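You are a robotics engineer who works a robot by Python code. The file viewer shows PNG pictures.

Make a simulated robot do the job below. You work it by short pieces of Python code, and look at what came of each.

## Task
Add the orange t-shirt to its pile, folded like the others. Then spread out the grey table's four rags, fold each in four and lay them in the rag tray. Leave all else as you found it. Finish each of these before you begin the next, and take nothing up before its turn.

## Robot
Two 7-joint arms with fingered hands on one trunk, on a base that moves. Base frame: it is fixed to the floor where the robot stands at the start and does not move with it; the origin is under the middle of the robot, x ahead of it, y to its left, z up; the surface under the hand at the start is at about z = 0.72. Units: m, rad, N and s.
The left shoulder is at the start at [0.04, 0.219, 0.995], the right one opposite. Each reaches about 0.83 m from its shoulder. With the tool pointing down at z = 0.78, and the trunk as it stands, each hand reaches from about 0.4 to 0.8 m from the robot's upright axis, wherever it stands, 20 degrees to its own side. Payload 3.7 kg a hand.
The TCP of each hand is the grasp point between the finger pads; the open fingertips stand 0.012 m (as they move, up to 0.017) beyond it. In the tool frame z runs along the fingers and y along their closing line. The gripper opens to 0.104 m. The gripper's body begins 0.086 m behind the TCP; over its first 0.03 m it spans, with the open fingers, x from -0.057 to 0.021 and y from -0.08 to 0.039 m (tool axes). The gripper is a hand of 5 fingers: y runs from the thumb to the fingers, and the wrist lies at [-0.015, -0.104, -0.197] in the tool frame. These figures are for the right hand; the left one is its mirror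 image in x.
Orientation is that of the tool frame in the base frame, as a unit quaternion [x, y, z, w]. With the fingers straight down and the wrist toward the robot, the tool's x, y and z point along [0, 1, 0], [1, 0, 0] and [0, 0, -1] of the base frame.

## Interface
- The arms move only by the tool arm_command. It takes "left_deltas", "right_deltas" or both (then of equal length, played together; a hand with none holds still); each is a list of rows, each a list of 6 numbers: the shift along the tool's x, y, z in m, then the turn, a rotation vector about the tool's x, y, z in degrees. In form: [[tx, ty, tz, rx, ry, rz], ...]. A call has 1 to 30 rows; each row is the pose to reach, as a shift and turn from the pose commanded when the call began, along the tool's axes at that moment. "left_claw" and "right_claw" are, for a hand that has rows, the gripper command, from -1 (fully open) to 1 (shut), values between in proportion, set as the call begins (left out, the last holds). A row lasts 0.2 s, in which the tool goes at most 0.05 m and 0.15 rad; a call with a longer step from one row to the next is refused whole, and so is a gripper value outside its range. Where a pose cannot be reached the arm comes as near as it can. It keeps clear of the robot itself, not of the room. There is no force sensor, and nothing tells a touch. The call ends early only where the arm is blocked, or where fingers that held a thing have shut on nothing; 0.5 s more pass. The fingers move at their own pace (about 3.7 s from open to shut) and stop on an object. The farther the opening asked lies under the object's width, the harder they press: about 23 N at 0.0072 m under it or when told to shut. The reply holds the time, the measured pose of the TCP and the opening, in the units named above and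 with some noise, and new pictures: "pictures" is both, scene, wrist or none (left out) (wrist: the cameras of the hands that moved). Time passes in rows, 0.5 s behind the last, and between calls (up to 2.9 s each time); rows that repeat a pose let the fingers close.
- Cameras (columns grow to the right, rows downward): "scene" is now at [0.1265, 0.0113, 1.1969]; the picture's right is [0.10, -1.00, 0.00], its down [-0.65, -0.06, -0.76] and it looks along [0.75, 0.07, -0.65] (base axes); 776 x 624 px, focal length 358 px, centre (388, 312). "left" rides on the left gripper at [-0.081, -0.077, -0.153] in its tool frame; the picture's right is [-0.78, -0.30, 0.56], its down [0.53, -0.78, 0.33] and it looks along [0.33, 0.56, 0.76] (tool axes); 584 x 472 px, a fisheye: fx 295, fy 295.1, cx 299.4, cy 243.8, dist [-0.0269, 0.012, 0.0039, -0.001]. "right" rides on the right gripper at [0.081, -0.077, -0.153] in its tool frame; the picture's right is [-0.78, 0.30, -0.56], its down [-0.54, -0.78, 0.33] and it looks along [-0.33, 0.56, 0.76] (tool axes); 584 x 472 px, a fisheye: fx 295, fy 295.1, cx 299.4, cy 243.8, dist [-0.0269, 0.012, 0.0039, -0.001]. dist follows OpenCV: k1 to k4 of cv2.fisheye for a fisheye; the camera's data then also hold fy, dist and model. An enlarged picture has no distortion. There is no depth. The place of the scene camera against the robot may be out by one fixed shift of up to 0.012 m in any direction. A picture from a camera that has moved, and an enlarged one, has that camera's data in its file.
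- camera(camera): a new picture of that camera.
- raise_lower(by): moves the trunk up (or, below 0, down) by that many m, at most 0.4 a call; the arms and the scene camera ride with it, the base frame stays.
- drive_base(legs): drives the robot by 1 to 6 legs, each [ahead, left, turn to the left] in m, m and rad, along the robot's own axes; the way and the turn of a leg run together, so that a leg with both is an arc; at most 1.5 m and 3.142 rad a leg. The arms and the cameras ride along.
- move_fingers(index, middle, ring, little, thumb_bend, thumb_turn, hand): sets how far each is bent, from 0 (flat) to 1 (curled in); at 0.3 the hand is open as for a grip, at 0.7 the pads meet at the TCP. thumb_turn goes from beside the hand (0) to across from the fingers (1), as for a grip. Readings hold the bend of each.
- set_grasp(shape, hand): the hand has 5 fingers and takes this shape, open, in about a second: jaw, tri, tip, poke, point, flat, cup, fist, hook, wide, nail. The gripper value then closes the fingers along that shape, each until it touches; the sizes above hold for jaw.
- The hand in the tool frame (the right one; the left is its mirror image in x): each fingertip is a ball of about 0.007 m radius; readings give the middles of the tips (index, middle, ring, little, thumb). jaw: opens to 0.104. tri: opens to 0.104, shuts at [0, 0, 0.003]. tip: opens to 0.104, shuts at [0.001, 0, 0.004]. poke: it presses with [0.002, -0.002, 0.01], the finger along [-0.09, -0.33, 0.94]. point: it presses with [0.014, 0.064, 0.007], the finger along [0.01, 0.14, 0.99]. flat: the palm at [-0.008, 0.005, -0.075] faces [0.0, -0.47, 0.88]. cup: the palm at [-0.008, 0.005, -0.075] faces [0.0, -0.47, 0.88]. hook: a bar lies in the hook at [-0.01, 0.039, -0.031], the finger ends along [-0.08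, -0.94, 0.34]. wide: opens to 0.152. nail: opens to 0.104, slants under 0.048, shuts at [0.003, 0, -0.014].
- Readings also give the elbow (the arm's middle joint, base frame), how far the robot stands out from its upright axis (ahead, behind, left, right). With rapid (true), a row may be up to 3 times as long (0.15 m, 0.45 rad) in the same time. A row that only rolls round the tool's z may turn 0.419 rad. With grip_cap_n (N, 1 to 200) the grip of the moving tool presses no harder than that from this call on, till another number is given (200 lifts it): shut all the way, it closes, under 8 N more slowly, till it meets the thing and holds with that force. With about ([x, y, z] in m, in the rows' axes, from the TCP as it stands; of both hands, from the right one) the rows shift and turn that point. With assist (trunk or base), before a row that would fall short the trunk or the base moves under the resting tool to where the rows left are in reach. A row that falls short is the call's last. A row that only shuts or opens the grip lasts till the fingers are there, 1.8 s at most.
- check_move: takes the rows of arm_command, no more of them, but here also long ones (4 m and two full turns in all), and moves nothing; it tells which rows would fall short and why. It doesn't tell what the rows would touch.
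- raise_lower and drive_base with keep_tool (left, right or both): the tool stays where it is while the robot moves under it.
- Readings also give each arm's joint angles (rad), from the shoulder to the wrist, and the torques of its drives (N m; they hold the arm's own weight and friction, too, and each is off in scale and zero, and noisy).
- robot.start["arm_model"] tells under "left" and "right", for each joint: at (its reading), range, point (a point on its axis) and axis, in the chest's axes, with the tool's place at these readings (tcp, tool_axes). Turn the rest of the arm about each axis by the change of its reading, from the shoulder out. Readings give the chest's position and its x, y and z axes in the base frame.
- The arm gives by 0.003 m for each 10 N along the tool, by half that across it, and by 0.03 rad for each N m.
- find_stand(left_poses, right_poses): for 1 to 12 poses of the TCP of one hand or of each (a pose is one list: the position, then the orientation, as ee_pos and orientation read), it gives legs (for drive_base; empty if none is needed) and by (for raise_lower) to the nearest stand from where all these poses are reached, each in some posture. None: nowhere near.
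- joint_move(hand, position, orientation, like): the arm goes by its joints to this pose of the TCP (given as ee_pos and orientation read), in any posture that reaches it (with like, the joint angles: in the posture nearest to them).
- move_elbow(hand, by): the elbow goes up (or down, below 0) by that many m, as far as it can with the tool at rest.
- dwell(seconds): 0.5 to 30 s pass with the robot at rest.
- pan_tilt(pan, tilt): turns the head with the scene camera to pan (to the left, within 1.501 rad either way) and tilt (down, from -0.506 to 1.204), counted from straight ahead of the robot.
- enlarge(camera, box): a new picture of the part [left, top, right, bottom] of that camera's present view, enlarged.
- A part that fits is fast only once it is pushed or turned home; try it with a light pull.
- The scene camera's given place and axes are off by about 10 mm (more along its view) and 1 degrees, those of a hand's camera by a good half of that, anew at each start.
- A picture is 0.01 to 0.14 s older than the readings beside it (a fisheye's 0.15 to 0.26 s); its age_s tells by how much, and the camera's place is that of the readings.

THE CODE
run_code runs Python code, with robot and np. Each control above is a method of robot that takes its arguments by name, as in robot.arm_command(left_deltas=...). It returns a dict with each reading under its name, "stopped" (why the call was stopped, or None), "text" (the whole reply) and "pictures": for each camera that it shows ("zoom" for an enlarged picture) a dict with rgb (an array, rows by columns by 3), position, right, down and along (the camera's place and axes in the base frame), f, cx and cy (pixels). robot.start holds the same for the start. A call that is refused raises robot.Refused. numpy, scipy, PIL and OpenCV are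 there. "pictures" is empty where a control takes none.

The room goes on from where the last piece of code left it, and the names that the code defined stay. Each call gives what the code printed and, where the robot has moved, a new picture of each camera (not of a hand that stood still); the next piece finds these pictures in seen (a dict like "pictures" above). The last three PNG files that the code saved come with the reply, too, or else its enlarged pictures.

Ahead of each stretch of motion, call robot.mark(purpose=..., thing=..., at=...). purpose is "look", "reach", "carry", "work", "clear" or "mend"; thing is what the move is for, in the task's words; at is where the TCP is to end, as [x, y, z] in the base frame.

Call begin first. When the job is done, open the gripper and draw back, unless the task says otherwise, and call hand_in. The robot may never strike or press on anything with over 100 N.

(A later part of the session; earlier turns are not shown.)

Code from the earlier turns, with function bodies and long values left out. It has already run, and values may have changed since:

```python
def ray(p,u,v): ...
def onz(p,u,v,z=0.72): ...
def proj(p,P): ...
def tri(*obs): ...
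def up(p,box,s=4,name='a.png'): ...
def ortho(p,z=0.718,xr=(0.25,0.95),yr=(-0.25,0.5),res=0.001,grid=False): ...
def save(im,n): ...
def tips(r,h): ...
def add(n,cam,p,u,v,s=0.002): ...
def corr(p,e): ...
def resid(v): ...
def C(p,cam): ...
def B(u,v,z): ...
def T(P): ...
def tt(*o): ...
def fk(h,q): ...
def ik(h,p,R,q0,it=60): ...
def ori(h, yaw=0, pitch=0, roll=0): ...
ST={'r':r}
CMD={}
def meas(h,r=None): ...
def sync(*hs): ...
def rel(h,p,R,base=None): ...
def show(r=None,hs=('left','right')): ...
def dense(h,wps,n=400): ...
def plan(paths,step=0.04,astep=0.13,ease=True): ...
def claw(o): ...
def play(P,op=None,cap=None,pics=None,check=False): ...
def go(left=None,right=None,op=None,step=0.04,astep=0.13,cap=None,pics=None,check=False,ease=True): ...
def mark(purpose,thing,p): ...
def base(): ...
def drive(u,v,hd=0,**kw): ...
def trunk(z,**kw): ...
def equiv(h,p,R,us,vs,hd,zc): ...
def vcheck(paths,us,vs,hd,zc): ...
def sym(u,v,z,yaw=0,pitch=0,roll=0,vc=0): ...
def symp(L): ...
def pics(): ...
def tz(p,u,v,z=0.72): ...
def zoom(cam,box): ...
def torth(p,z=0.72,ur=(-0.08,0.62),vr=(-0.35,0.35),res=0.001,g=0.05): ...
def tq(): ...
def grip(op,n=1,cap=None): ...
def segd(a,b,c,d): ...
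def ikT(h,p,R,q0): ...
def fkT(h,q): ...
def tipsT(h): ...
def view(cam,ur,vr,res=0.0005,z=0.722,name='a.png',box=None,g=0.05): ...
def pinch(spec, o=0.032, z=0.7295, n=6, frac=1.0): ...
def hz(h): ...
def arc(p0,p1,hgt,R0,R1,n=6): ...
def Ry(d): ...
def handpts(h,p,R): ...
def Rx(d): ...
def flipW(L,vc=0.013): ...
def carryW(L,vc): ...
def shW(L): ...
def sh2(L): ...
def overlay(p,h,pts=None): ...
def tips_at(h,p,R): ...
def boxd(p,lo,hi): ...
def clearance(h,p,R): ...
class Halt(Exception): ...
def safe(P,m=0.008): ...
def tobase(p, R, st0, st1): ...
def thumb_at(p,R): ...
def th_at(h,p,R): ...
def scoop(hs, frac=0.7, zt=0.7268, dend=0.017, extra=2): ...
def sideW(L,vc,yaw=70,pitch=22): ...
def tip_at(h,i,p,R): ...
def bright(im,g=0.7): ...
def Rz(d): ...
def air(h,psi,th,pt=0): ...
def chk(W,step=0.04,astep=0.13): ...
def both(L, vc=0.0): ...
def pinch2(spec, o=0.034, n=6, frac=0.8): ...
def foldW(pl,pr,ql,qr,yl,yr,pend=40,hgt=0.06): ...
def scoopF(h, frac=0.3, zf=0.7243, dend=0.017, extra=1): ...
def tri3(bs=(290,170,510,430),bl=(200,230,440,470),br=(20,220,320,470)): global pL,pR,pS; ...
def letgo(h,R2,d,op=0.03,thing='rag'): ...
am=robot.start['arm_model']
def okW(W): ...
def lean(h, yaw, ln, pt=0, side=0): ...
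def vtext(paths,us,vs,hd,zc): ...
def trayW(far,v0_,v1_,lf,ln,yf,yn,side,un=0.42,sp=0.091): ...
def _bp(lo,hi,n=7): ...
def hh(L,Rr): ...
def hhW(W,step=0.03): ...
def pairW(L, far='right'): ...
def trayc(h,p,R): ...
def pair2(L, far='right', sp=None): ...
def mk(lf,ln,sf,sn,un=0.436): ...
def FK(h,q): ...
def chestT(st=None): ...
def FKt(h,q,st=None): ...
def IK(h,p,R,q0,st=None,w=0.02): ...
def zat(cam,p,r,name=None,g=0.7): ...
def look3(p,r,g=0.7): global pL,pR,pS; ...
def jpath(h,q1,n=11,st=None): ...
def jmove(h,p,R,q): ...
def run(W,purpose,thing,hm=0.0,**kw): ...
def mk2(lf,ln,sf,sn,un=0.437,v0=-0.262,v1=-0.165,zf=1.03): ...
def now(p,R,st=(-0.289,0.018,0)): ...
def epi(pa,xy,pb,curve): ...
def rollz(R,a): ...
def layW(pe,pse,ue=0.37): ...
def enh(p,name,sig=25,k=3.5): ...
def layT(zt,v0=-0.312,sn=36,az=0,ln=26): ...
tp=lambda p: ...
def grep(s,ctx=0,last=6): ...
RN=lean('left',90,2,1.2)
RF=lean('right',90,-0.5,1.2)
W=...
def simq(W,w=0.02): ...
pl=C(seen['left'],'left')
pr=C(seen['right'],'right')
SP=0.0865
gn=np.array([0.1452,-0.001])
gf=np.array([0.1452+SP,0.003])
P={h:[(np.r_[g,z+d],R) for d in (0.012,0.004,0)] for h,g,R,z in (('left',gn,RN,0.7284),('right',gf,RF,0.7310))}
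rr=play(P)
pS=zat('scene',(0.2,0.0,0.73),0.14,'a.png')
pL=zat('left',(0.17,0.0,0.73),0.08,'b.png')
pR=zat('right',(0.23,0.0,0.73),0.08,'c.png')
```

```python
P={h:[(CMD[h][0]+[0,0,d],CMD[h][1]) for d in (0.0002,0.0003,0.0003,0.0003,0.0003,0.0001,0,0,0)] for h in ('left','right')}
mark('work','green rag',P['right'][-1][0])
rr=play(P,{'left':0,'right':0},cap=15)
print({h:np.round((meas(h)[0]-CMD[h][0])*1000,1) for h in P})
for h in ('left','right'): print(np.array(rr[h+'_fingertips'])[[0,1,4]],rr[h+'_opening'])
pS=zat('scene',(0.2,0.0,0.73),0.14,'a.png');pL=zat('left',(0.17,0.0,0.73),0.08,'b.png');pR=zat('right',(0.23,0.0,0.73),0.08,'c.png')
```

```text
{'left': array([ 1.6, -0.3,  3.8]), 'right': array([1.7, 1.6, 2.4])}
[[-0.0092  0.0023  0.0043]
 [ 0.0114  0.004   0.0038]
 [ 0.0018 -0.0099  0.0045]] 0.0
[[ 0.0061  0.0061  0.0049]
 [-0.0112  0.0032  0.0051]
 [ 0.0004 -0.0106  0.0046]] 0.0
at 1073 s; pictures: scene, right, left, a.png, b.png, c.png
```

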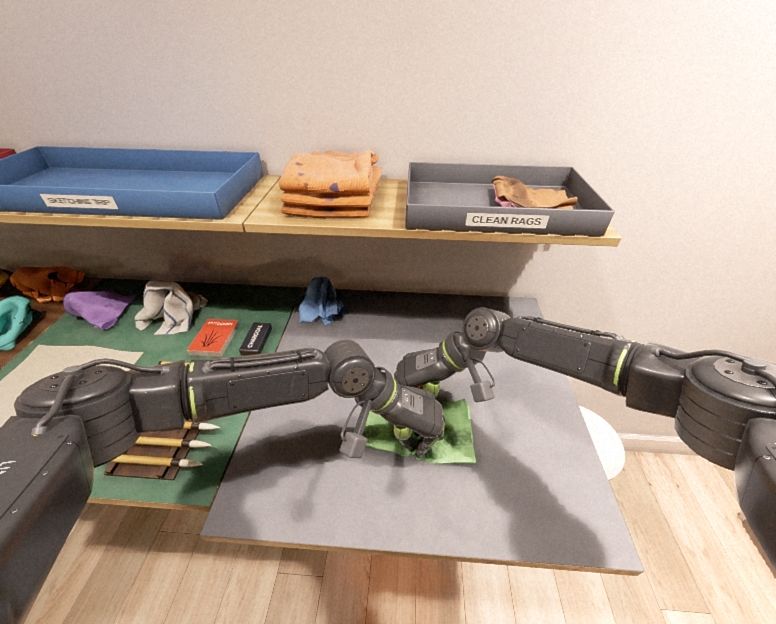

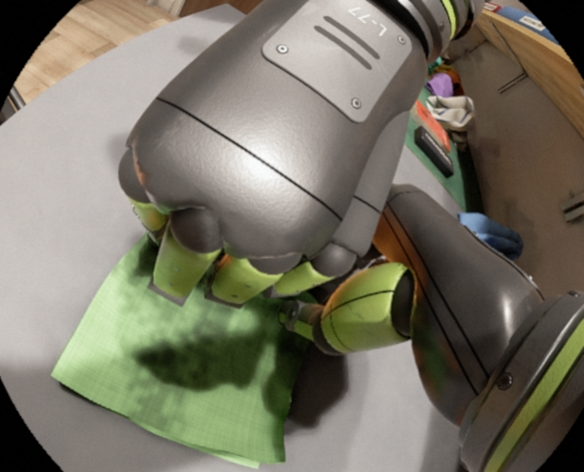

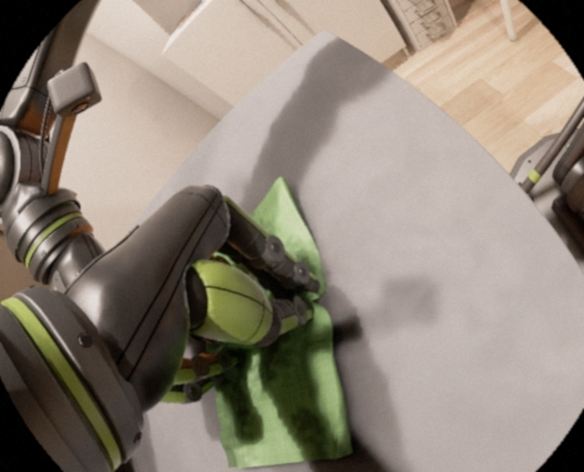

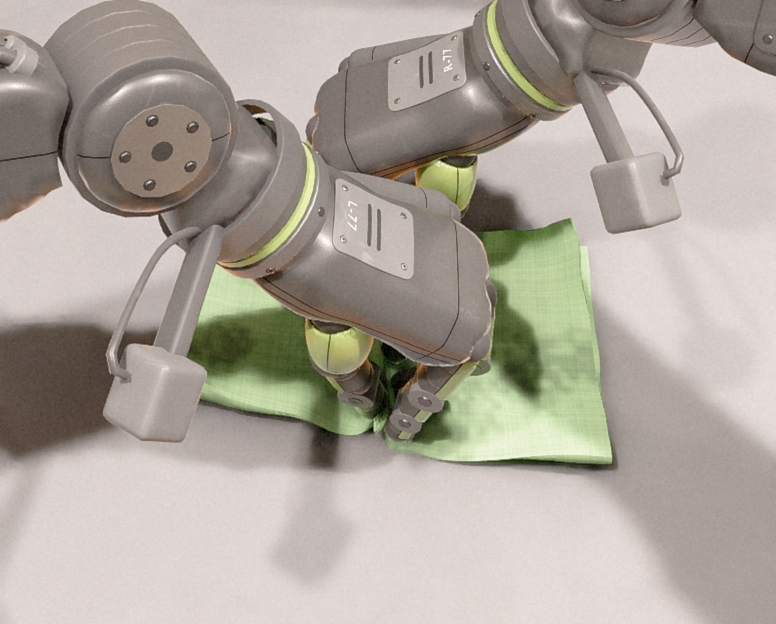

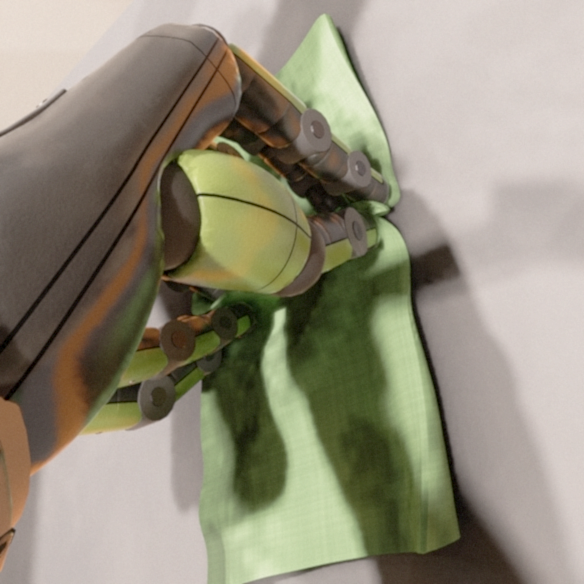

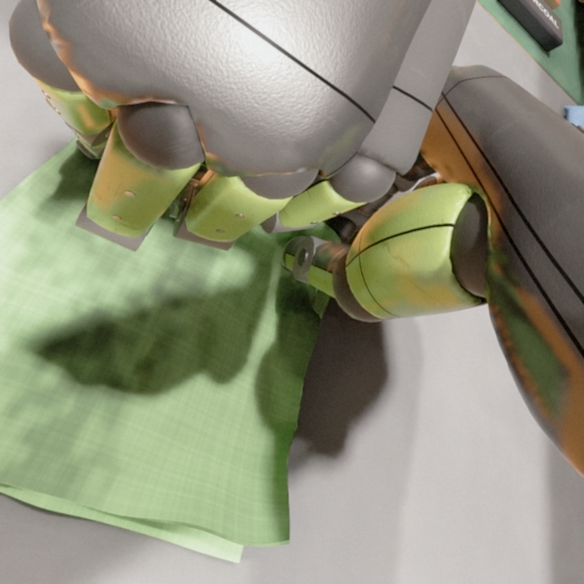

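```python
print('R end',tz(pS,611,462,0.724),tz(pR,241,561,0.721),tz(pR,289,543,0.724),'L end',tz(pL,459,540,0.724),tz(pL,235,583,0.724))
W=pair2([(0.1462,0.0,0.775,0,3,0,0,2),(0.155,0.0,0.90,5,13,-5,1,1),(0.165,0.005,1.075,10,20,-10,0,0)])
print(hhW(W));chk(W)
rr=run(W,'carry','green rag',step=0.035,hm=0.004)
for h in ('left','right'): print(np.array(rr[h+'_fingertips'])[[0,1,4],1],rr[h+'_joint angles'])
look3((0.2,0.0,1.01),0.1)
```

```text
R end [ 0.1354 -0.1013  0.724 ] [ 0.2513 -0.1022  0.721 ] [ 0.2655 -0.0944  0.724 ] L end [0.1516 0.1029 0.724 ] [0.2475 0.0994 0.724 ]
[0.008 0.008 0.01  0.009 0.009 0.009 0.008 0.008 0.008 0.007 0.007 0.007]
9 True every row is in reach | left 
[ 0.0011  0.0051 -0.0099] [1.775, 0.511, -1.29, 1.791, 1.696, -1.189, -0.335]
[ 0.0061  0.0032 -0.011 ] [1.869, 0.494, -1.564, 1.328, 2.231, -1.056, -0.834]
at 1076 s; pictures: scene, right, left, a.png, b.png, c.png
```

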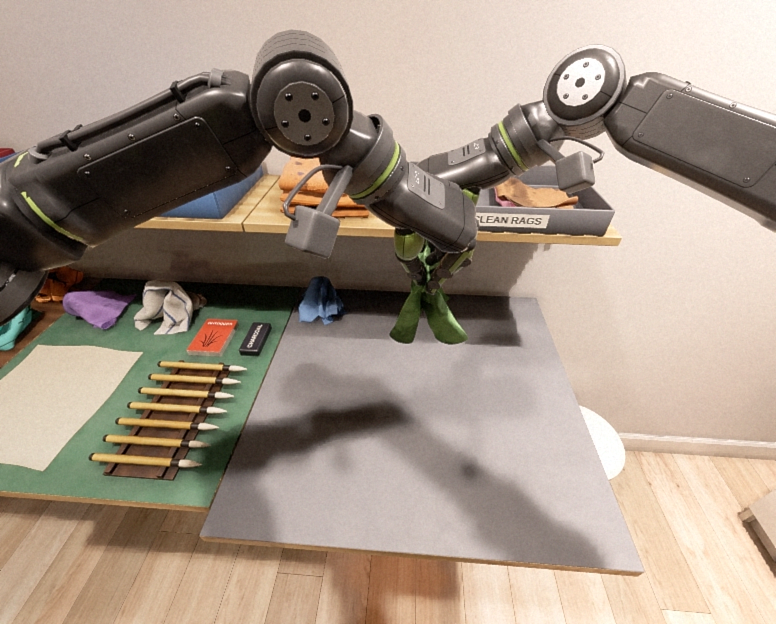

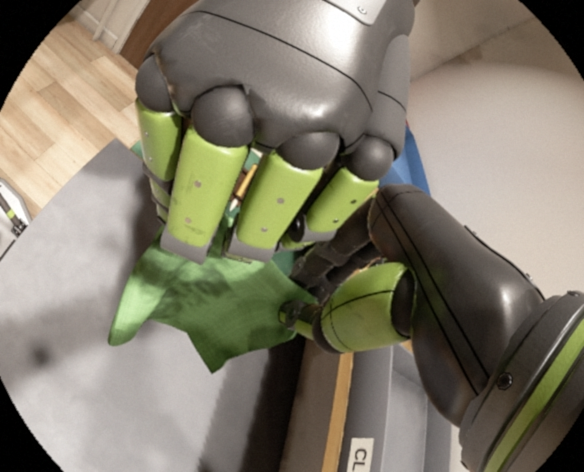

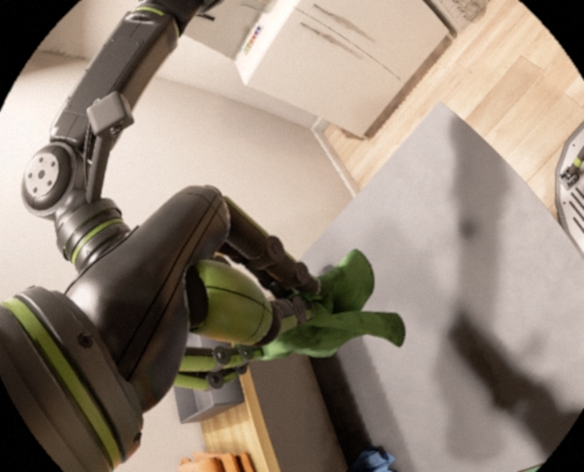

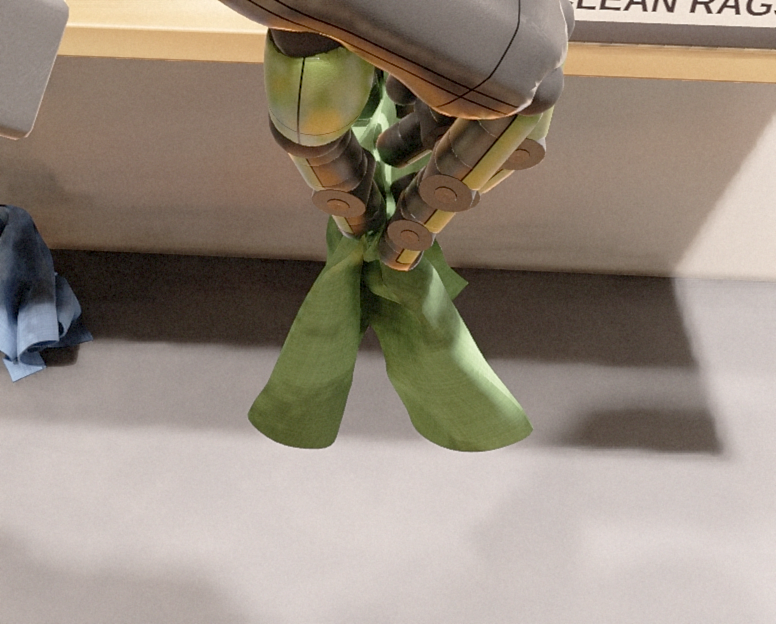

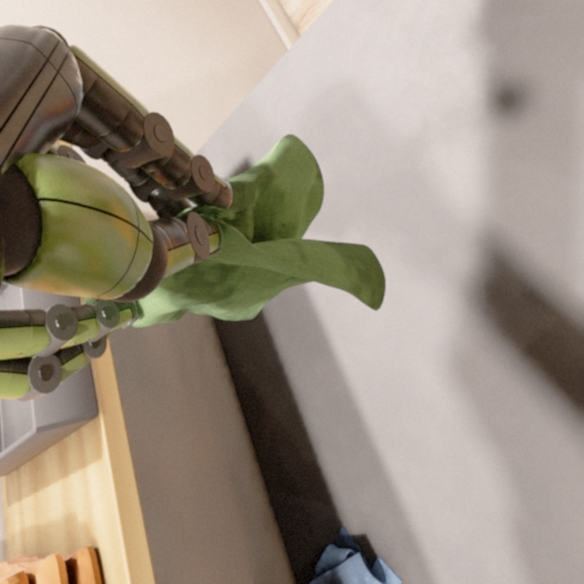

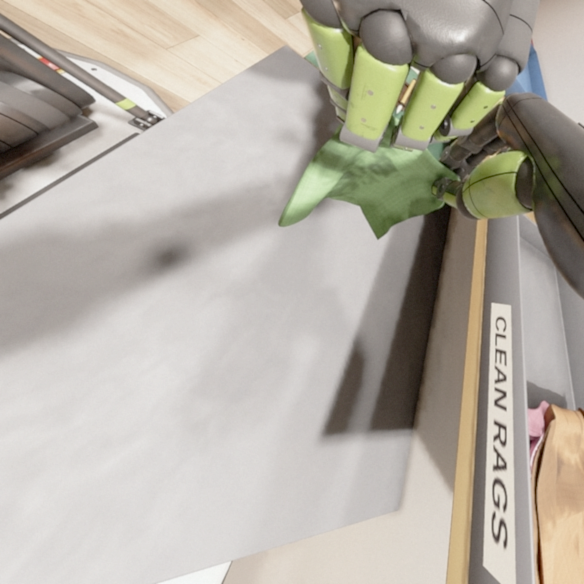

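```python
print(CMD['left'][0],CMD['right'][0])
print('left half tip',tt((pS,248,416),(pL,378,309)))
print('right half tip',tt((pS,533,431),(pL,289,135),(pR,280,224)))
print('far right corner',tt((pS,468,285),(pR,379,238)))
pS2=zat('scene',(0.48,0.05,1.06),0.16,'a.png')
```

```text
[0.165 0.005 1.075] [0.2515 0.005  1.077 ]
left half tip (array([0.1756, 0.0505, 0.9779]), array([0.0002, 0.0002]))
right half tip (array([ 0.1768, -0.0538,  0.9771]), array([0.0006, 0.0003, 0.0007]))
far right corner (array([ 0.2625, -0.035 ,  0.9775]), array([0.0013, 0.0013]))
at 1076 s; pictures: a.png
```

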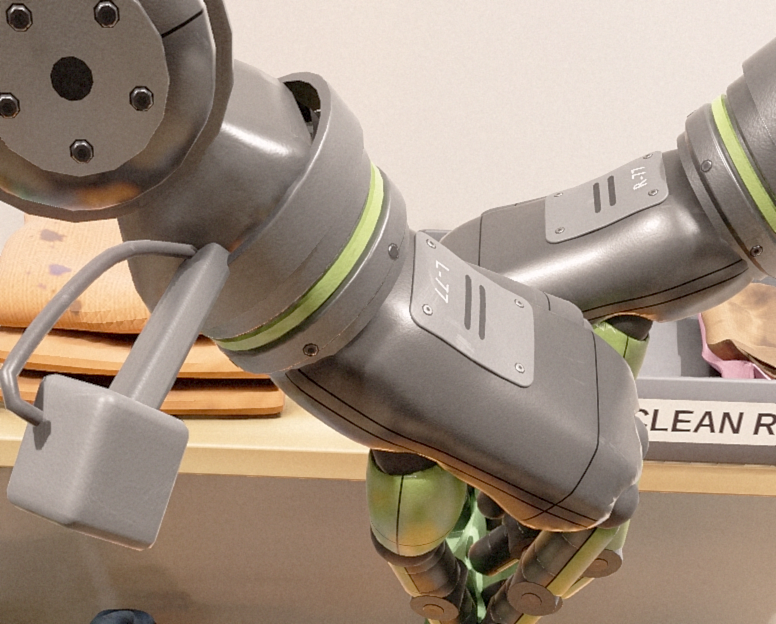

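```python
def layL(sf=(-35,-35,-35,-34,-33,-31,-28,-25),sn=(-8,-8,-8,-8,-8,-8,-7,-5),lf=14,ln=24,zend=1.062,vend=-0.10,un=0.438):
    V=[0.118,0.108,0.10,0.06,0.018,-0.025,-0.065,vend];Z=[1.222,1.18,1.153,1.148,1.14,1.122,(1.122+zend)/2+0.004,zend]
    return [(un,v,z,lf,ln,a,b,0) for v,z,a,b in zip(V,Z,sf,sn)]
def evalst(W,st):
    out={}
    for h in W:
        q=np.array(ST['r'][h+'_joint angles']);L=[]
        for p,R in W[h]:
            q,e=IK(h,np.array(p),R,q,st,w=0.003);L.append(np.r_[q,e])
        out[h]=np.array(L)
    return out
W=pair2(layL())
print([round(hh(a,b),4) for a,b in zip(W['left'],W['right'])])
print({h:np.min([trayc(h,*x) for x in W[h]],0) for h in W})
for v in (-0.06,-0.02,0.02,0.06):
    for hd in (6,12,18):
        o=evalst(W,(-0.19,v,hd,1.23))
        print(v,hd,{h:(round(o[h][:,7].max(),3),round(o[h][:,3].min(),2),round(o[h][:,5].min(),2),round(o[h][:,5].max(),2),round(o[h][:,4].max(),2)) for h in o})
print(am['left']['range'])
```

```text
[np.float64(0.0007), np.float64(0.0007), np.float64(0.0007), np.float64(0.001), np.float64(0.0012), np.float64(0.0016), np.float64(0.0021), np.float64(0.0023)]
{'right': array([0.049, 0.029, 0.062, 0.054, 0.013, 0.028]), 'left': array([0.021, 0.116, 0.137, 0.052, 0.02 , 0.036])}
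-0.06 6 {'right': (np.float64(0.146), np.float64(0.13), np.float64(-1.35), np.float64(-0.91), np.float64(2.19)), 'left': (np.float64(0.0), np.float64(0.81), np.float64(-1.46), np.float64(-1.04), np.float64(1.79))}
-0.06 12 {'right': (np.float64(0.066), np.float64(0.03), np.float64(-1.41), np.float64(-1.01), np.float64(2.3)), 'left': (np.float64(0.0), np.float64(0.55), np.float64(-1.48), np.float64(-1.07), np.float64(1.8))}
-0.06 18 {'right': (np.float64(0.0), np.float64(0.34), np.float64(-1.04), np.float64(-0.89), np.float64(2.43)), 'left': (np.float64(0.03), np.float64(0.13), np.float64(-1.49), np.float64(-0.99), np.float64(2.0))}
-0.02 6 {'right': (np.float64(0.108), np.float64(0.13), np.float64(-1.39), np.float64(-1.01), np.float64(2.21)), 'left': (np.float64(0.0), np.float64(0.73), np.float64(-1.43), np.float64(-1.03), np.float64(1.78))}
-0.02 12 {'right': (np.float64(0.051), np.float64(0.03), np.float64(-1.46), np.float64(-1.11), np.float64(2.49)), 'left': (np.float64(0.0), np.float64(0.4), np.float64(-1.45), np.float64(-1.06), np.float64(1.79))}
-0.02 18 {'right': (np.float64(0.0), np.float64(0.56), np.float64(-1.12), np.float64(-0.9), np.float64(2.44)), 'left': (np.float64(0.089), np.float64(0.13), np.float64(-1.46), np.float64(-0.87), np.float64(2.04))}
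0.02 6 {'right': (np.float64(0.078), np.float64(0.13), np.float64(-1.41), np.float64(-1.1), np.float64(2.35)), 'left': (np.float64(0.0), np.float64(0.52), np.float64(-1.4), np.float64(-1.02), np.float64(1.77))}
0.02 12 {'right': (np.float64(0.002), np.float64(0.14), np.float64(-1.3), np.float64(-1.05), np.float64(2.47)), 'left': (np.float64(0.059), np.float64(0.38), np.float64(-1.42), np.float64(-0.89), np.float64(1.94))}
0.02 18 {'right': (np.float64(0.0), np.float64(0.67), np.float64(-1.2), np.float64(-0.93), np.float64(2.46)), 'left': (np.float64(0.155), np.float64(0.13), np.float64(-1.42), np.float64(-0.73), np.float64(2.06))}
0.06 6 {'right': (np.float64(0.06), np.float64(0.13), np.float64(-1.45), np.float64(-1.19), np.float64(2.35)), 'left': (np.float64(0.038), np.float64(0.35), np.float64(-1.37), np.float64(-0.91), np.float64(1.84))}
0.06 12 {'right': (np.float64(0.0), np.float64(0.26), np.float64(-1.44), np.float64(-1.08), np.float64(2.48)), 'left': (np.float64(0.129), np.float64(0.38), np.float64(-1.4), np.float64(-0.75), np.float64(1.96))}
0.06 18 {'right': (np.float64(0.0), np.float64(0.64), np.float64(-1.3), np.float64(-0.98), np.float64(2.48)), 'left': (np.float64(0.223), np.float64(0.13), np.float64(-1.37), np.float64(-0.59), np.float64(2.07))}
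[[-1.15192, 2.96706], [-0.40143, 2.56563], [-2.56563, 2.56563], [0.03491, 2.51327], [-2.86234, 2.86234], [-2.00713, 2.00713], [-3.00197, 3.00197]]
at 1076 s; pictures: none, as the robot has not moved
```

```python
def layL(sf=(-36,-35,-34,-32,-29,-26,-23,-20),sn=(-8,-8,-8,-6,-3,0,3,6),lf=13,ln=24,zend=1.062,vend=-0.10,un=0.438):
    V=[0.118,0.108,0.10,0.06,0.018,-0.025,-0.065,vend];Z=[1.222,1.18,1.153,1.148,1.14,1.122,(1.122+zend)/2+0.004,zend]
    return [(un,v,z,lf,ln,a,b,0) for v,z,a,b in zip(V,Z,sf,sn)]
for lf,ln in ((13,24),(12,24),(14,26),(11,23)):
  W=pair2(layL(lf=lf,ln=ln),sp=0.089)
  print(lf,ln,[round(float(hh(a,b)),4) for a,b in zip(W['left'],W['right'])])
  print({h:np.min([trayc(h,*x) for x in W[h]],0) for h in W})
  for v,hd in ((-0.04,15),(-0.02,15),(-0.03,17),(0,14)):
        o=evalst(W,(-0.19,v,hd,1.23))
        print('  ',v,hd,{h:np.round([o[h][:,7].max(),o[h][:,3].min(),o[h][:,5].min(),o[h][:,5].max(),o[h][:,4].max()],2).tolist() for h in o})
```

```text
13 24 [0.0037, 0.0039, 0.0041, 0.0042, 0.0042, 0.0042, 0.0042, 0.0042]
{'right': array([0.063, 0.026, 0.078, 0.055, 0.016, 0.029]), 'left': array([0.018, 0.116, 0.141, 0.048, 0.02 , 0.036])}
   -0.04 15 {'right': [0.07, 0.03, -1.47, -1.1, 2.51], 'left': [0.0, 0.33, -1.49, -0.99, 1.8]}
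   -0.02 15 {'right': [0.01, 0.13, -1.19, -1.03, 2.46], 'left': [0.0, 0.33, -1.47, -0.99, 1.8]}
   -0.03 17 {'right': [0.0, 0.33, -1.14, -0.97, 2.45], 'left': [0.01, 0.13, -1.48, -0.94, 2.16]}
   0 14 {'right': [0.01, 0.13, -1.24, -1.06, 2.47], 'left': [0.0, 0.37, -1.45, -0.94, 1.96]}
12 24 [0.0045, 0.0047, 0.0049, 0.0049, 0.0049, 0.0049, 0.0049, 0.0049]
{'right': array([0.065, 0.026, 0.079, 0.055, 0.016, 0.029]), 'left': array([0.018, 0.116, 0.141, 0.048, 0.02 , 0.036])}
   -0.04 15 {'right': [0.06, 0.03, -1.47, -1.11, 2.42], 'left': [0.0, 0.33, -1.49, -0.99, 1.8]}
   -0.02 15 {'right': [0.02, 0.13, -1.23, -1.08, 2.41], 'left': [0.0, 0.33, -1.47, -0.99, 1.8]}
   -0.03 17 {'right': [0.0, 0.15, -1.17, -1.01, 2.47], 'left': [0.01, 0.13, -1.48, -0.94, 2.16]}
   0 14 {'right': [0.02, 0.13, -1.29, -1.11, 2.43], 'left': [0.0, 0.37, -1.45, -0.94, 1.96]}
14 26 [0.003, 0.0032, 0.0034, 0.0034, 0.0034, 0.0034, 0.0035, 0.0035]
{'right': array([0.061, 0.026, 0.076, 0.055, 0.016, 0.029]), 'left': array([0.016, 0.117, 0.141, 0.048, 0.02 , 0.036])}
   -0.04 15 {'right': [0.01, 0.13, -1.13, -1.0, 2.43], 'left': [0.0, 0.49, -1.44, -0.95, 1.79]}
   -0.02 15 {'right': [0.0, 0.25, -1.16, -0.98, 2.46], 'left': [0.0, 0.49, -1.42, -0.94, 1.79]}
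   -0.03 17 {'right': [0.0, 0.42, -1.12, -0.94, 2.44], 'left': [0.0, 0.32, -1.45, -0.96, 1.8]}
   0 14 {'right': [0.0, 0.28, -1.21, -1.01, 2.47], 'left': [0.0, 0.5, -1.4, -0.93, 1.78]}
11 23 [0.0053, 0.0054, 0.0056, 0.0056, 0.0056, 0.0056, 0.0056, 0.0056]
{'right': array([0.068, 0.026, 0.08 , 0.055, 0.016, 0.03 ]), 'left': array([0.019, 0.116, 0.141, 0.048, 0.02 , 0.037])}
   -0.04 15 {'right': [0.05, 0.03, -1.47, -1.11, 2.36], 'left': [0.0, 0.15, -1.52, -1.02, 1.8]}
   -0.02 15 {'right': [0.04, 0.03, -1.49, -1.16, 2.42], 'left': [0.0, 0.15, -1.5, -1.01, 1.8]}
   -0.03 17 {'right': [0.01, 0.13, -1.21, -1.06, 2.44], 'left': [0.03, 0.13, -1.48, -0.94, 2.18]}
   0 14 {'right': [0.03, 0.03, -1.5, -1.19, 2.41], 'left': [0.01, 0.32, -1.47, -0.92, 2.14]}
at 1076 s; pictures: none, as the robot has not moved
```

```python
mark('carry','green rag',(0.33,0.09,1.2))
rr=trunk(1.23)
rr=drive(-0.19,-0.02,15.5)
for h in ('left','right'): print(CMD[h][0],np.array(rr[h+'_fingertips'])[[0,1,4],1],rr[h+'_joint angles'])
pS=zat('scene',(0.48,0.0,1.06),0.2,'a.png')
```

```text
trunk [0.0308, 0.1746, 1.2308] None
base [-0.19  -0.02  15.812] None
[0.251  0.0948 1.2007] [ 0.0011  0.0051 -0.0099] [1.787, 0.515, -1.306, 1.796, 1.705, -1.175, -0.332]
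[0.3344 0.1187 1.2011] [ 0.0061  0.0032 -0.011 ] [1.861, 0.496, -1.55, 1.335, 2.215, -1.059, -0.826]
at 1080 s; pictures: scene, right, left, a.png
```

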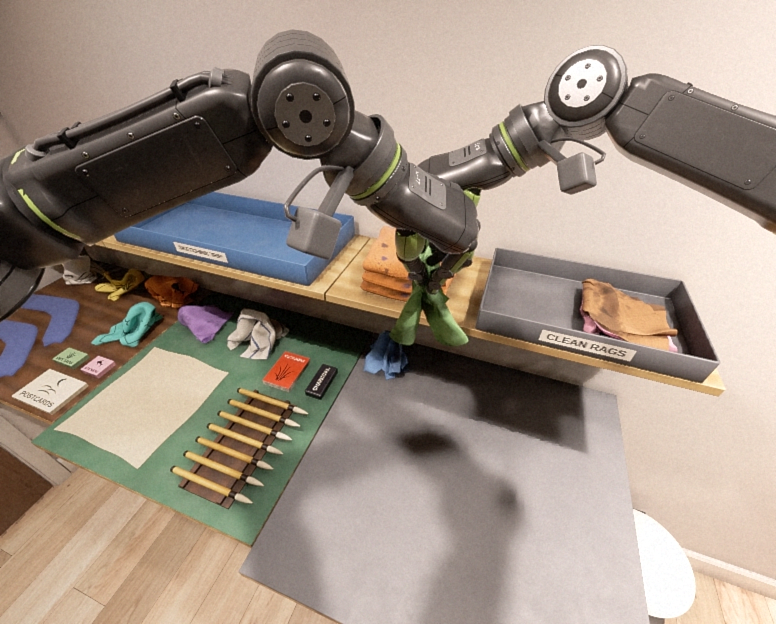

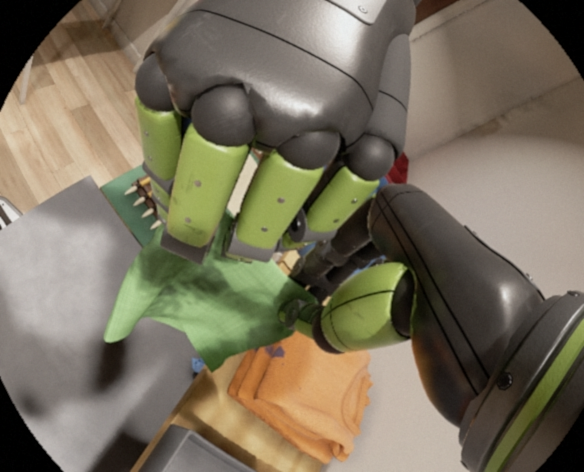

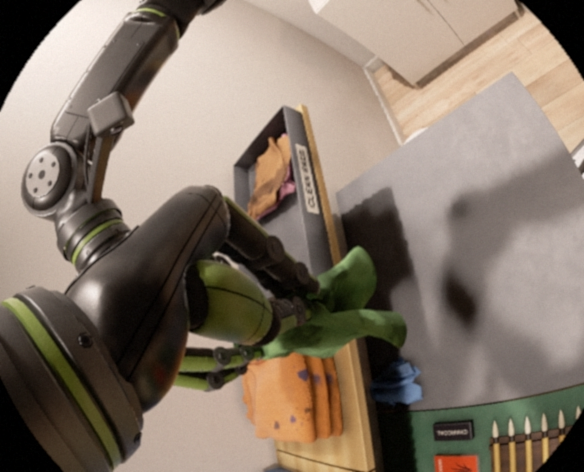

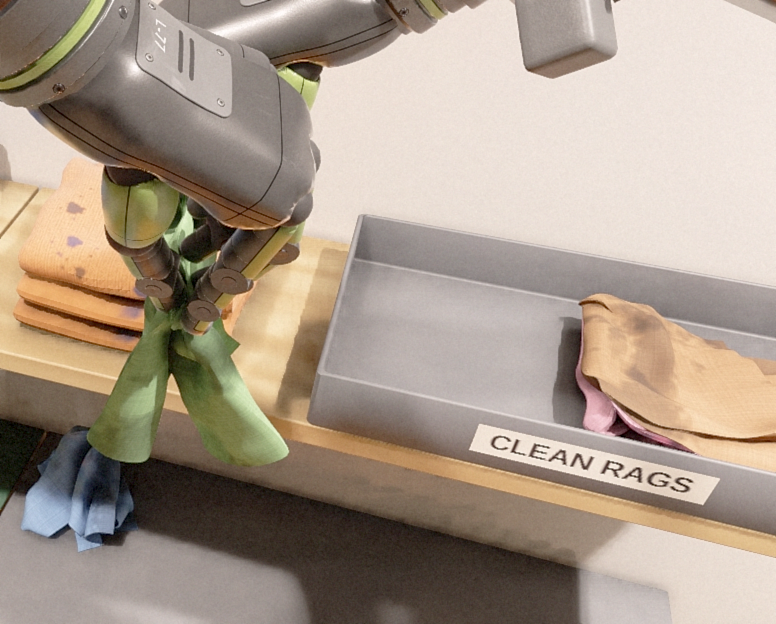

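```python
for n,xy,z in [('rimNL',(319,372),1.07),('rimFL',(361,213),1.07),('floorFL',(352,260),1.034),('stackF',(580,302),1.065),('stackN',(583,425),1.045),('stackM',(576,375),1.05),('shadow',(557,390),1.034)]: print(n,np.round(tz(pS,*xy,z),4))
pl=C(seen['left'],'left');pr=C(seen['right'],'right')
print('rimNL',tt((pS,319,372),(pr,169,424)))
print('pile',tz(pr,229,389,1.03),tz(pr,338,463,1.05),tz(pr,372,375,1.09))
SP=0.089
LT=layL(sf=(-39,-37,-36,-33,-30,-27,-24,-21),sn=(-8,-8,-8,-6,-3,1,5,8),lf=14,ln=25.5)
LA=[(0.34,0.11,1.226,12,23,-26,-5,8)]+LT[:3]
W=pair2(LA+LT[3:]);print(hhW(W).min());chk(W)
P=plan(W,0.02,0.12);print({h:np.min([trayc(h,*x) for x in P[h]],0) for h in P})
```

```text
rimNL [0.3869 0.0358 1.07  ]
rimFL [0.5952 0.0358 1.07  ]
floorFL [0.5828 0.0342 1.034 ]
stackF [ 0.5344 -0.1239  1.065 ]
stackN [ 0.4245 -0.1277  1.045 ]
stackM [ 0.4686 -0.1237  1.05  ]
shadow [ 0.4696 -0.1171  1.034 ]
rimNL (array([0.3512, 0.0303, 1.0972]), array([0.0048, 0.0048]))
pile [0.4139 0.1092 1.03  ] [0.6194 0.1063 1.05  ] [0.5802 0.2411 1.09  ]
0.003
14 True every row is in reach | left 
{'right': array([0.058, 0.026, 0.073, 0.054, 0.015, 0.029]), 'left': array([0.015, 0.117, 0.142, 0.048, 0.018, 0.036])}
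at 1081 s; pictures: scene
```

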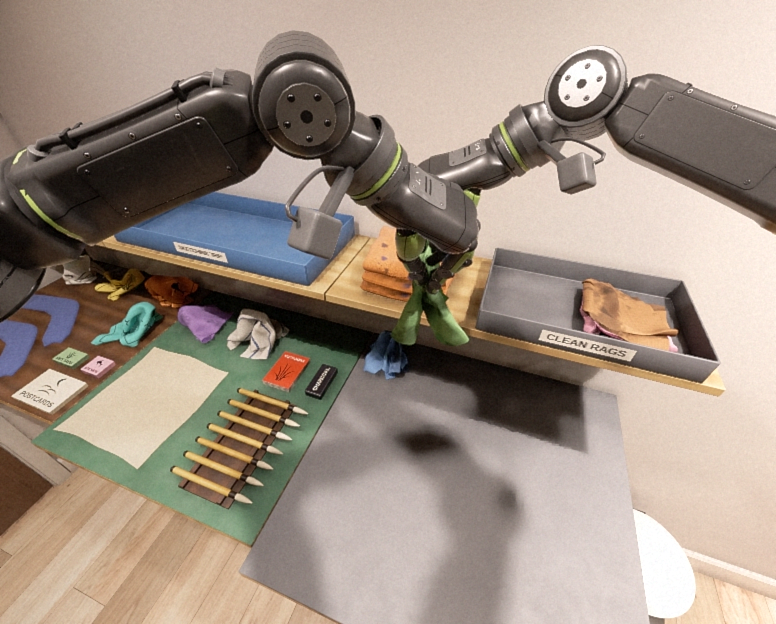

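```python
LT=layL(sf=(-39,-37,-36,-33,-30,-27,-24,-21),sn=(-8,-8,-8,-6,-3,1,5,8),lf=14,ln=25.5,vend=-0.093)
LA=[(0.34,0.108,1.226,12,23,-26,-5,8),(0.428,0.112,1.224,14,25.5,-39,-8,1)]+LT[1:3]
rr=run(pair2(LA),'carry','green rag',step=0.025,hm=0.002)
for h in ('left','right'): print(CMD[h][0],np.array(rr[h+'_fingertips'])[[0,1,4],1],rr[h+'_joint angles'])
look3((0.48,0.08,1.09),0.11)
```

```text
[0.438 0.1   1.153] [ 0.0011  0.0051 -0.0086] [1.71, 0.007, -1.332, 0.698, 1.812, -1.271, -1.342]
[0.527 0.1   1.155] [ 0.0061  0.0045 -0.011 ] [1.517, 0.367, -1.255, 0.63, 2.423, -0.937, -1.395]
at 1084 s; pictures: scene, right, left, a.png, b.png, c.png
```

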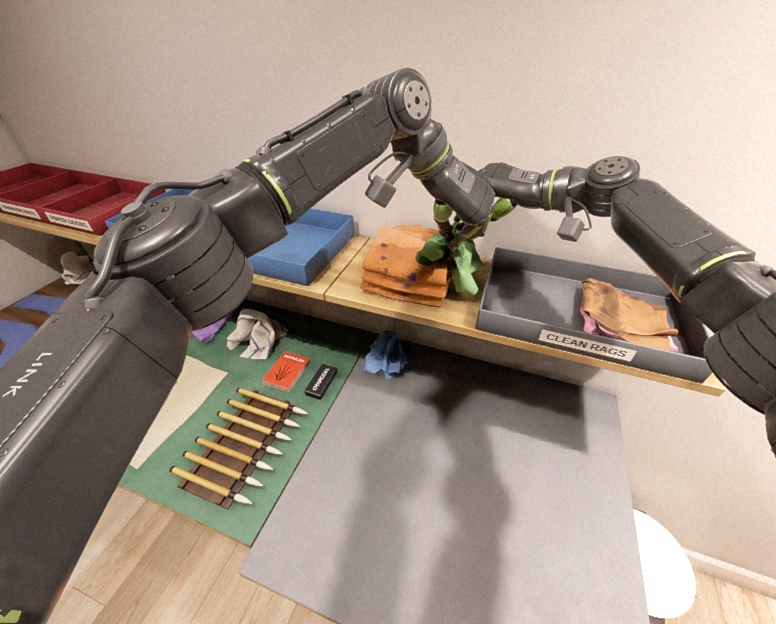

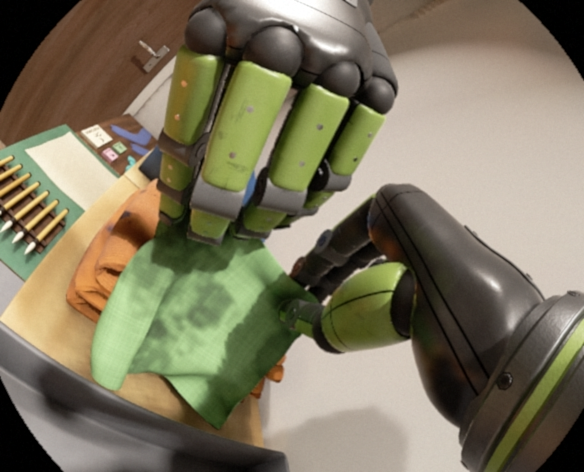

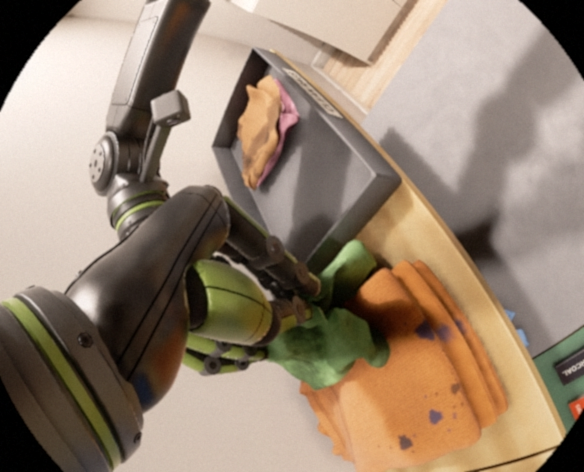

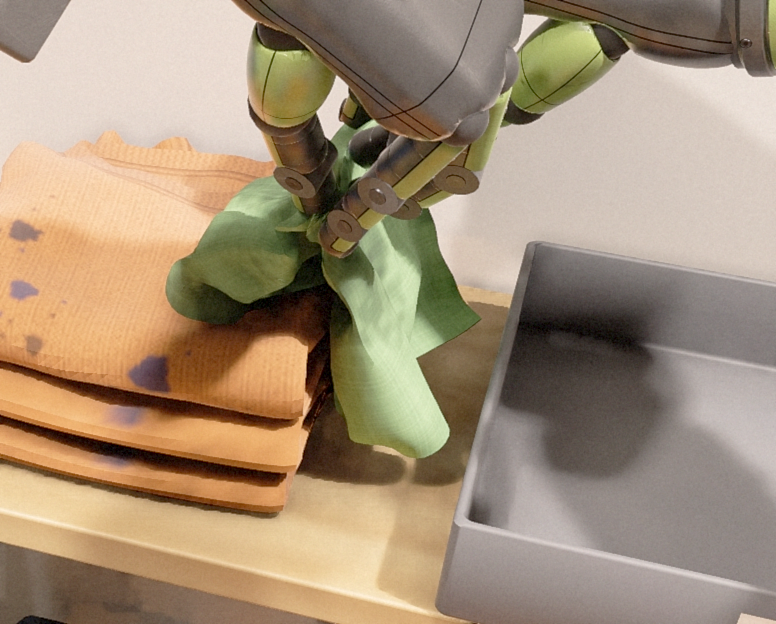

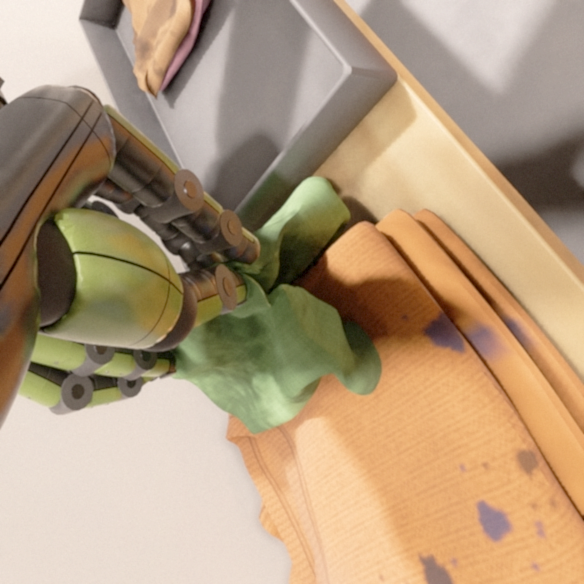

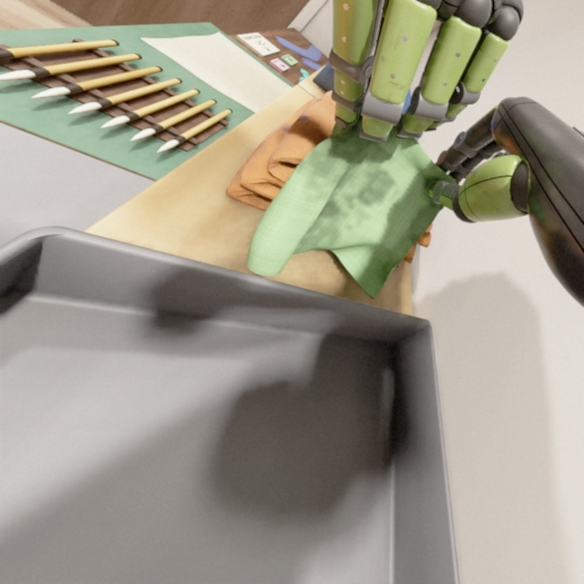

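```python
LT2=[(0.438,0.06,1.152,14,25.5,-33,-6,0),(0.438,0.018,1.143,14,25.5,-30,-3,0),(0.438,-0.024,1.124,14,25.5,-27,1,0),(0.438,-0.063,1.097,14,25.5,-24,5,0),(0.438,-0.093,1.064,14,25.5,-21,8,0)]
rr=run(pair2(LT2),'carry','green rag',step=0.018,hm=0.002)
for h in ('left','right'): print(CMD[h][0],np.array(rr[h+'_fingertips'])[[0,1,4],1],rr[h+'_joint angles'])
look3((0.48,-0.03,1.06),0.11)
```

```text
[ 0.438 -0.093  1.064] [ 0.0011  0.0051 -0.0089] [1.529, -0.3, -1.424, 0.553, 1.963, -0.883, -1.321]
[ 0.527 -0.093  1.066] [ 0.0061  0.0045 -0.011 ] [1.442, 0.707, -1.318, 0.763, 2.332, -1.131, -1.503]
at 1088 s; pictures: scene, right, left, a.png, b.png, c.png
```

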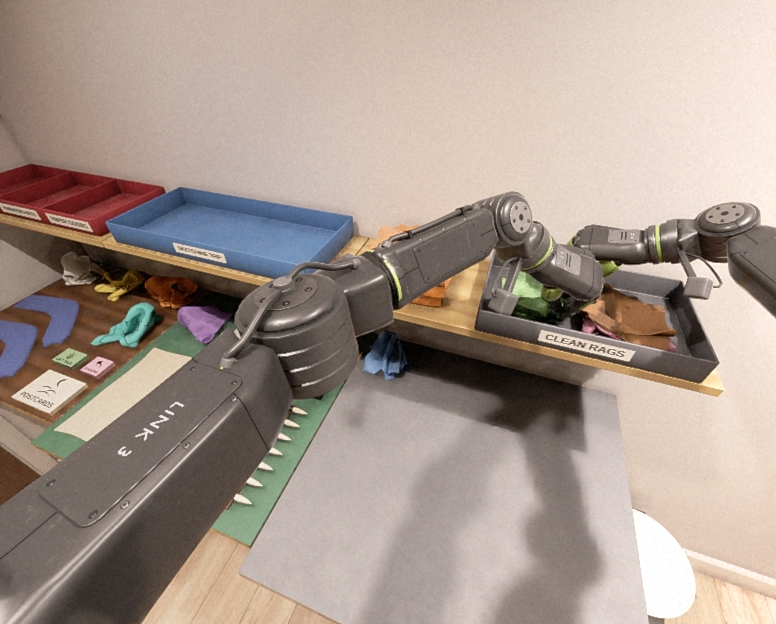

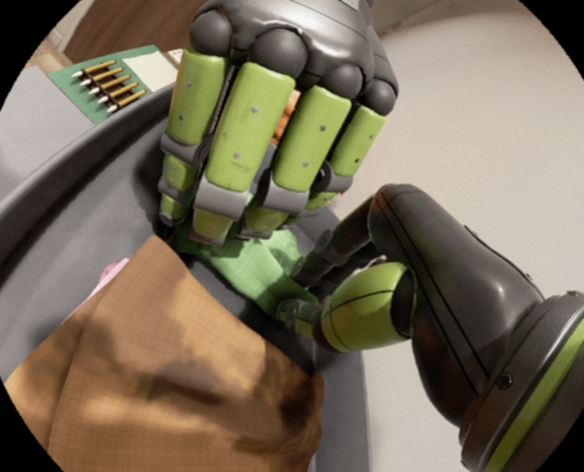

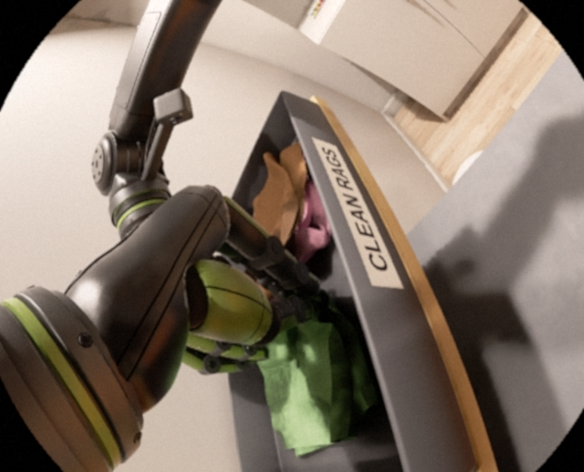

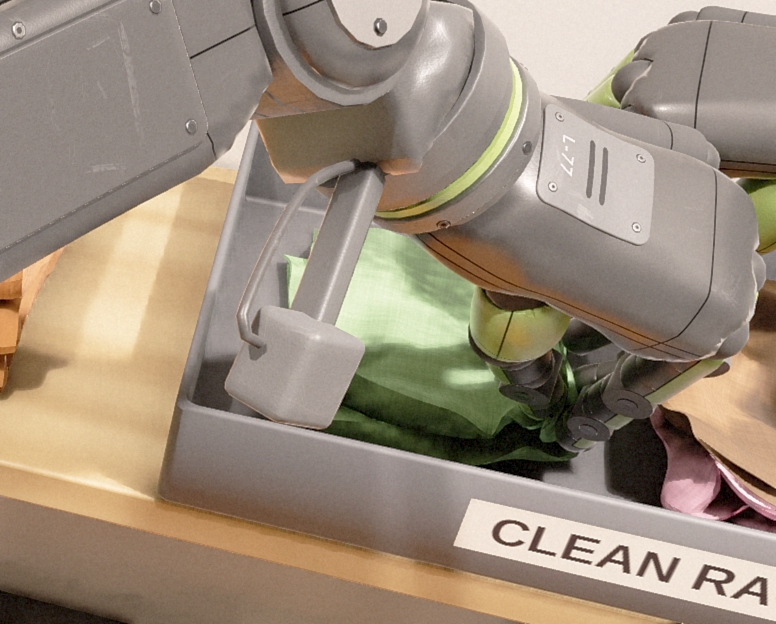

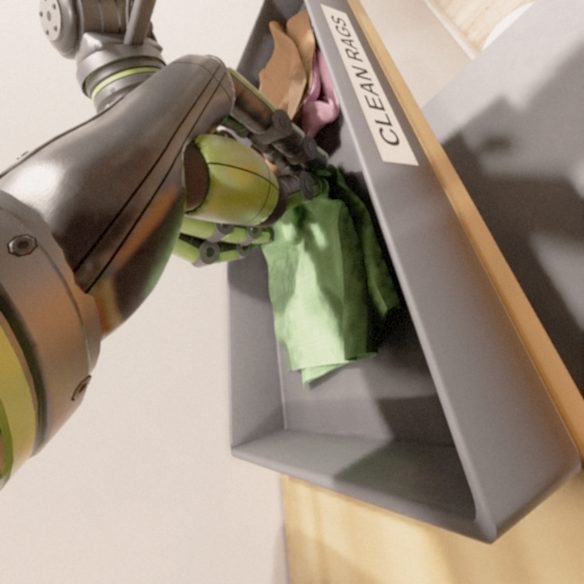

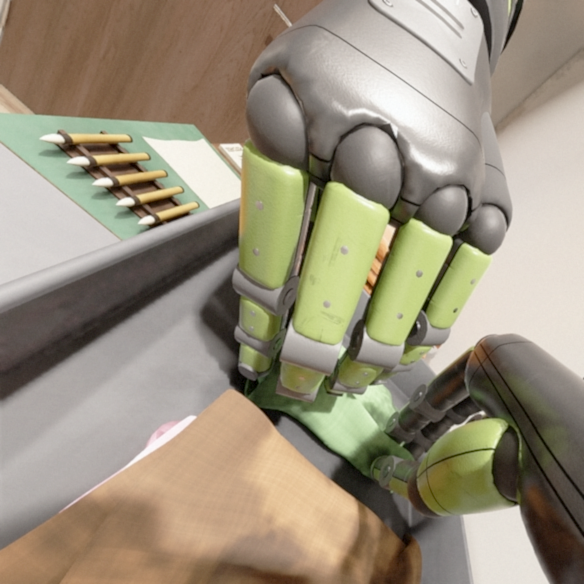

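```python
pL=zoom('left',[240,290,420,470]);save(bright(pL['rgb'],0.5),'b.png')
pS=zat('scene',(0.47,-0.02,1.05),0.075,'a.png',0.55)
```

```text
at 1088 s; pictures: b.png, a.png
```

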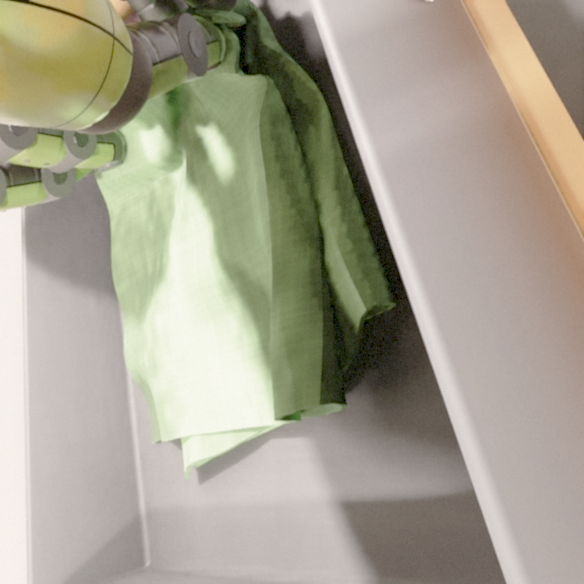

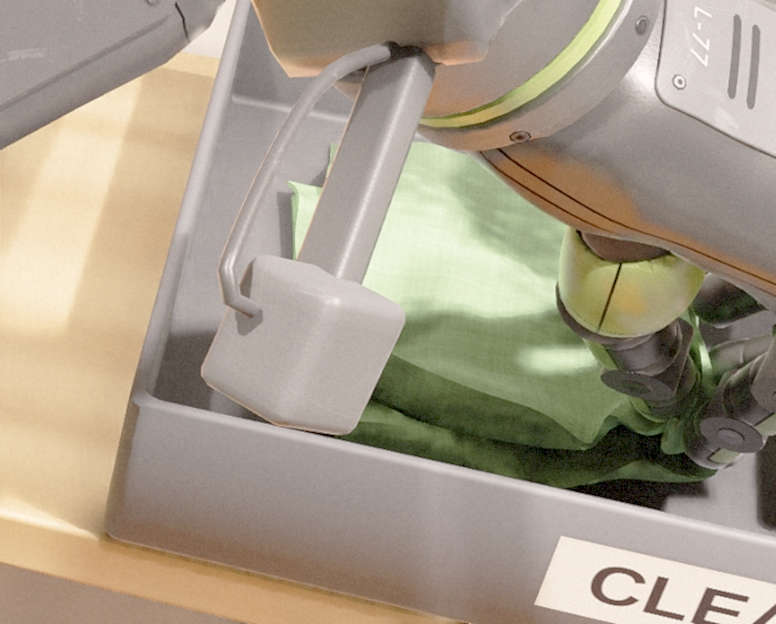

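```python
print('top far',tt((pS,331,146),(pL,154,441)),'2nd far',tt((pS,289,181),(pL,186,475)))
for z in (1.038,1.045,1.055,1.065): print(z,'top near end',np.round(tz(pL,345,405,z),4),'lower near end',np.round(tz(pL,395,306,z),4),'lower b',np.round(tz(pL,358,335,z),4),'lower c',np.round(tz(pL,342,372,z),4),'top ridge end',np.round(tz(pL,274,420,z),4))
```

```text
top far (array([ 0.5917, -0.0003,  1.0199]), array([0.0011, 0.0011])) 2nd far (array([0.5678, 0.01  , 1.0202]), array([0.0007, 0.0007]))
1.038 top near end [ 0.449  -0.0008  1.038 ] lower near end [ 0.4234 -0.0153  1.038 ] lower b [ 0.4379 -0.0124  1.038 ] lower c [ 0.447  -0.0067  1.038 ] top ridge end [ 0.4792 -0.0008  1.038 ]
1.045 top near end [ 0.44  -0.001  1.045] lower near end [ 0.4159 -0.0146  1.045 ] lower b [ 0.4296 -0.0119  1.045 ] lower c [ 0.4381 -0.0065  1.045 ] top ridge end [ 0.4684 -0.0009  1.045 ]
1.055 top near end [ 0.4272 -0.0012  1.055 ] lower near end [ 0.4053 -0.0136  1.055 ] lower b [ 0.4177 -0.0111  1.055 ] lower c [ 0.4255 -0.0063  1.055 ] top ridge end [ 0.453  -0.0012  1.055 ]
1.065 top near end [ 0.4144 -0.0015  1.065 ] lower near end [ 0.3947 -0.0126  1.065 ] lower b [ 0.4059 -0.0104  1.065 ] lower c [ 0.4129 -0.006   1.065 ] top ridge end [ 0.4376 -0.0014  1.065 ]
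at 1088 s; pictures: none, as the robot has not moved
```

```python
P={}
for h in ('left','right'):
    p,R=CMD[h]
    P[h]=[(p+[du,dv,dz],R) for du,dv,dz in [(0,0.0,-0.002),(0,-0.001,-0.003),(0,-0.003,-0.003),(0,-0.006,-0.001),(0,-0.011,0.005),(0,-0.016,0.013),(-0.001,-0.018,0.028),(-0.003,-0.016,0.05)]]
for i,d in ((6,(-0.004,0.002,0)),(7,(-0.018,0.012,0))): P['left'][i]=(P['left'][i][0]+d,P['left'][i][1])
print(min(hh(a,b) for a,b in zip(P['left'],P['right'])),{h:np.min([trayc(h,*x) for x in P[h]],0) for h in P});r=play(P,check=True)
if 'every row' in r['text']:
    mark('clear','green rag',P['right'][-1][0]);rr=play(P,{'left':0.025,'right':0.025})
    look3((0.48,-0.06,1.06),0.11,0.6)
```

```text
0.0028313095046622883 {'left': array([0.015, 0.117, 0.136, 0.063, 0.017, 0.078]), 'right': array([0.057, 0.026, 0.075, 0.095, 0.014, 0.147])}
8 rows: every row is in reach
left fingertips at the last pose, as now bent (base frame): [[0.709, -0.014, 1.107], [0.727, -0.019, 1.115], [0.741, -0.014, 1.125], [0.748, -0.014, 1.143], [0.72, -0.005, 1.111]]
right fingertips at the last pose, as now bent (base frame): [[0.816, -0.027, 1.113], [0.832, -0.032, 1.116], [0.847, -0.042, 1.123], [0.858, -0.046, 1.138], [0.819, -0.043, 1.109]]
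at 1090 s; pictures: scene, right, left, a.png, b.png, c.png
```

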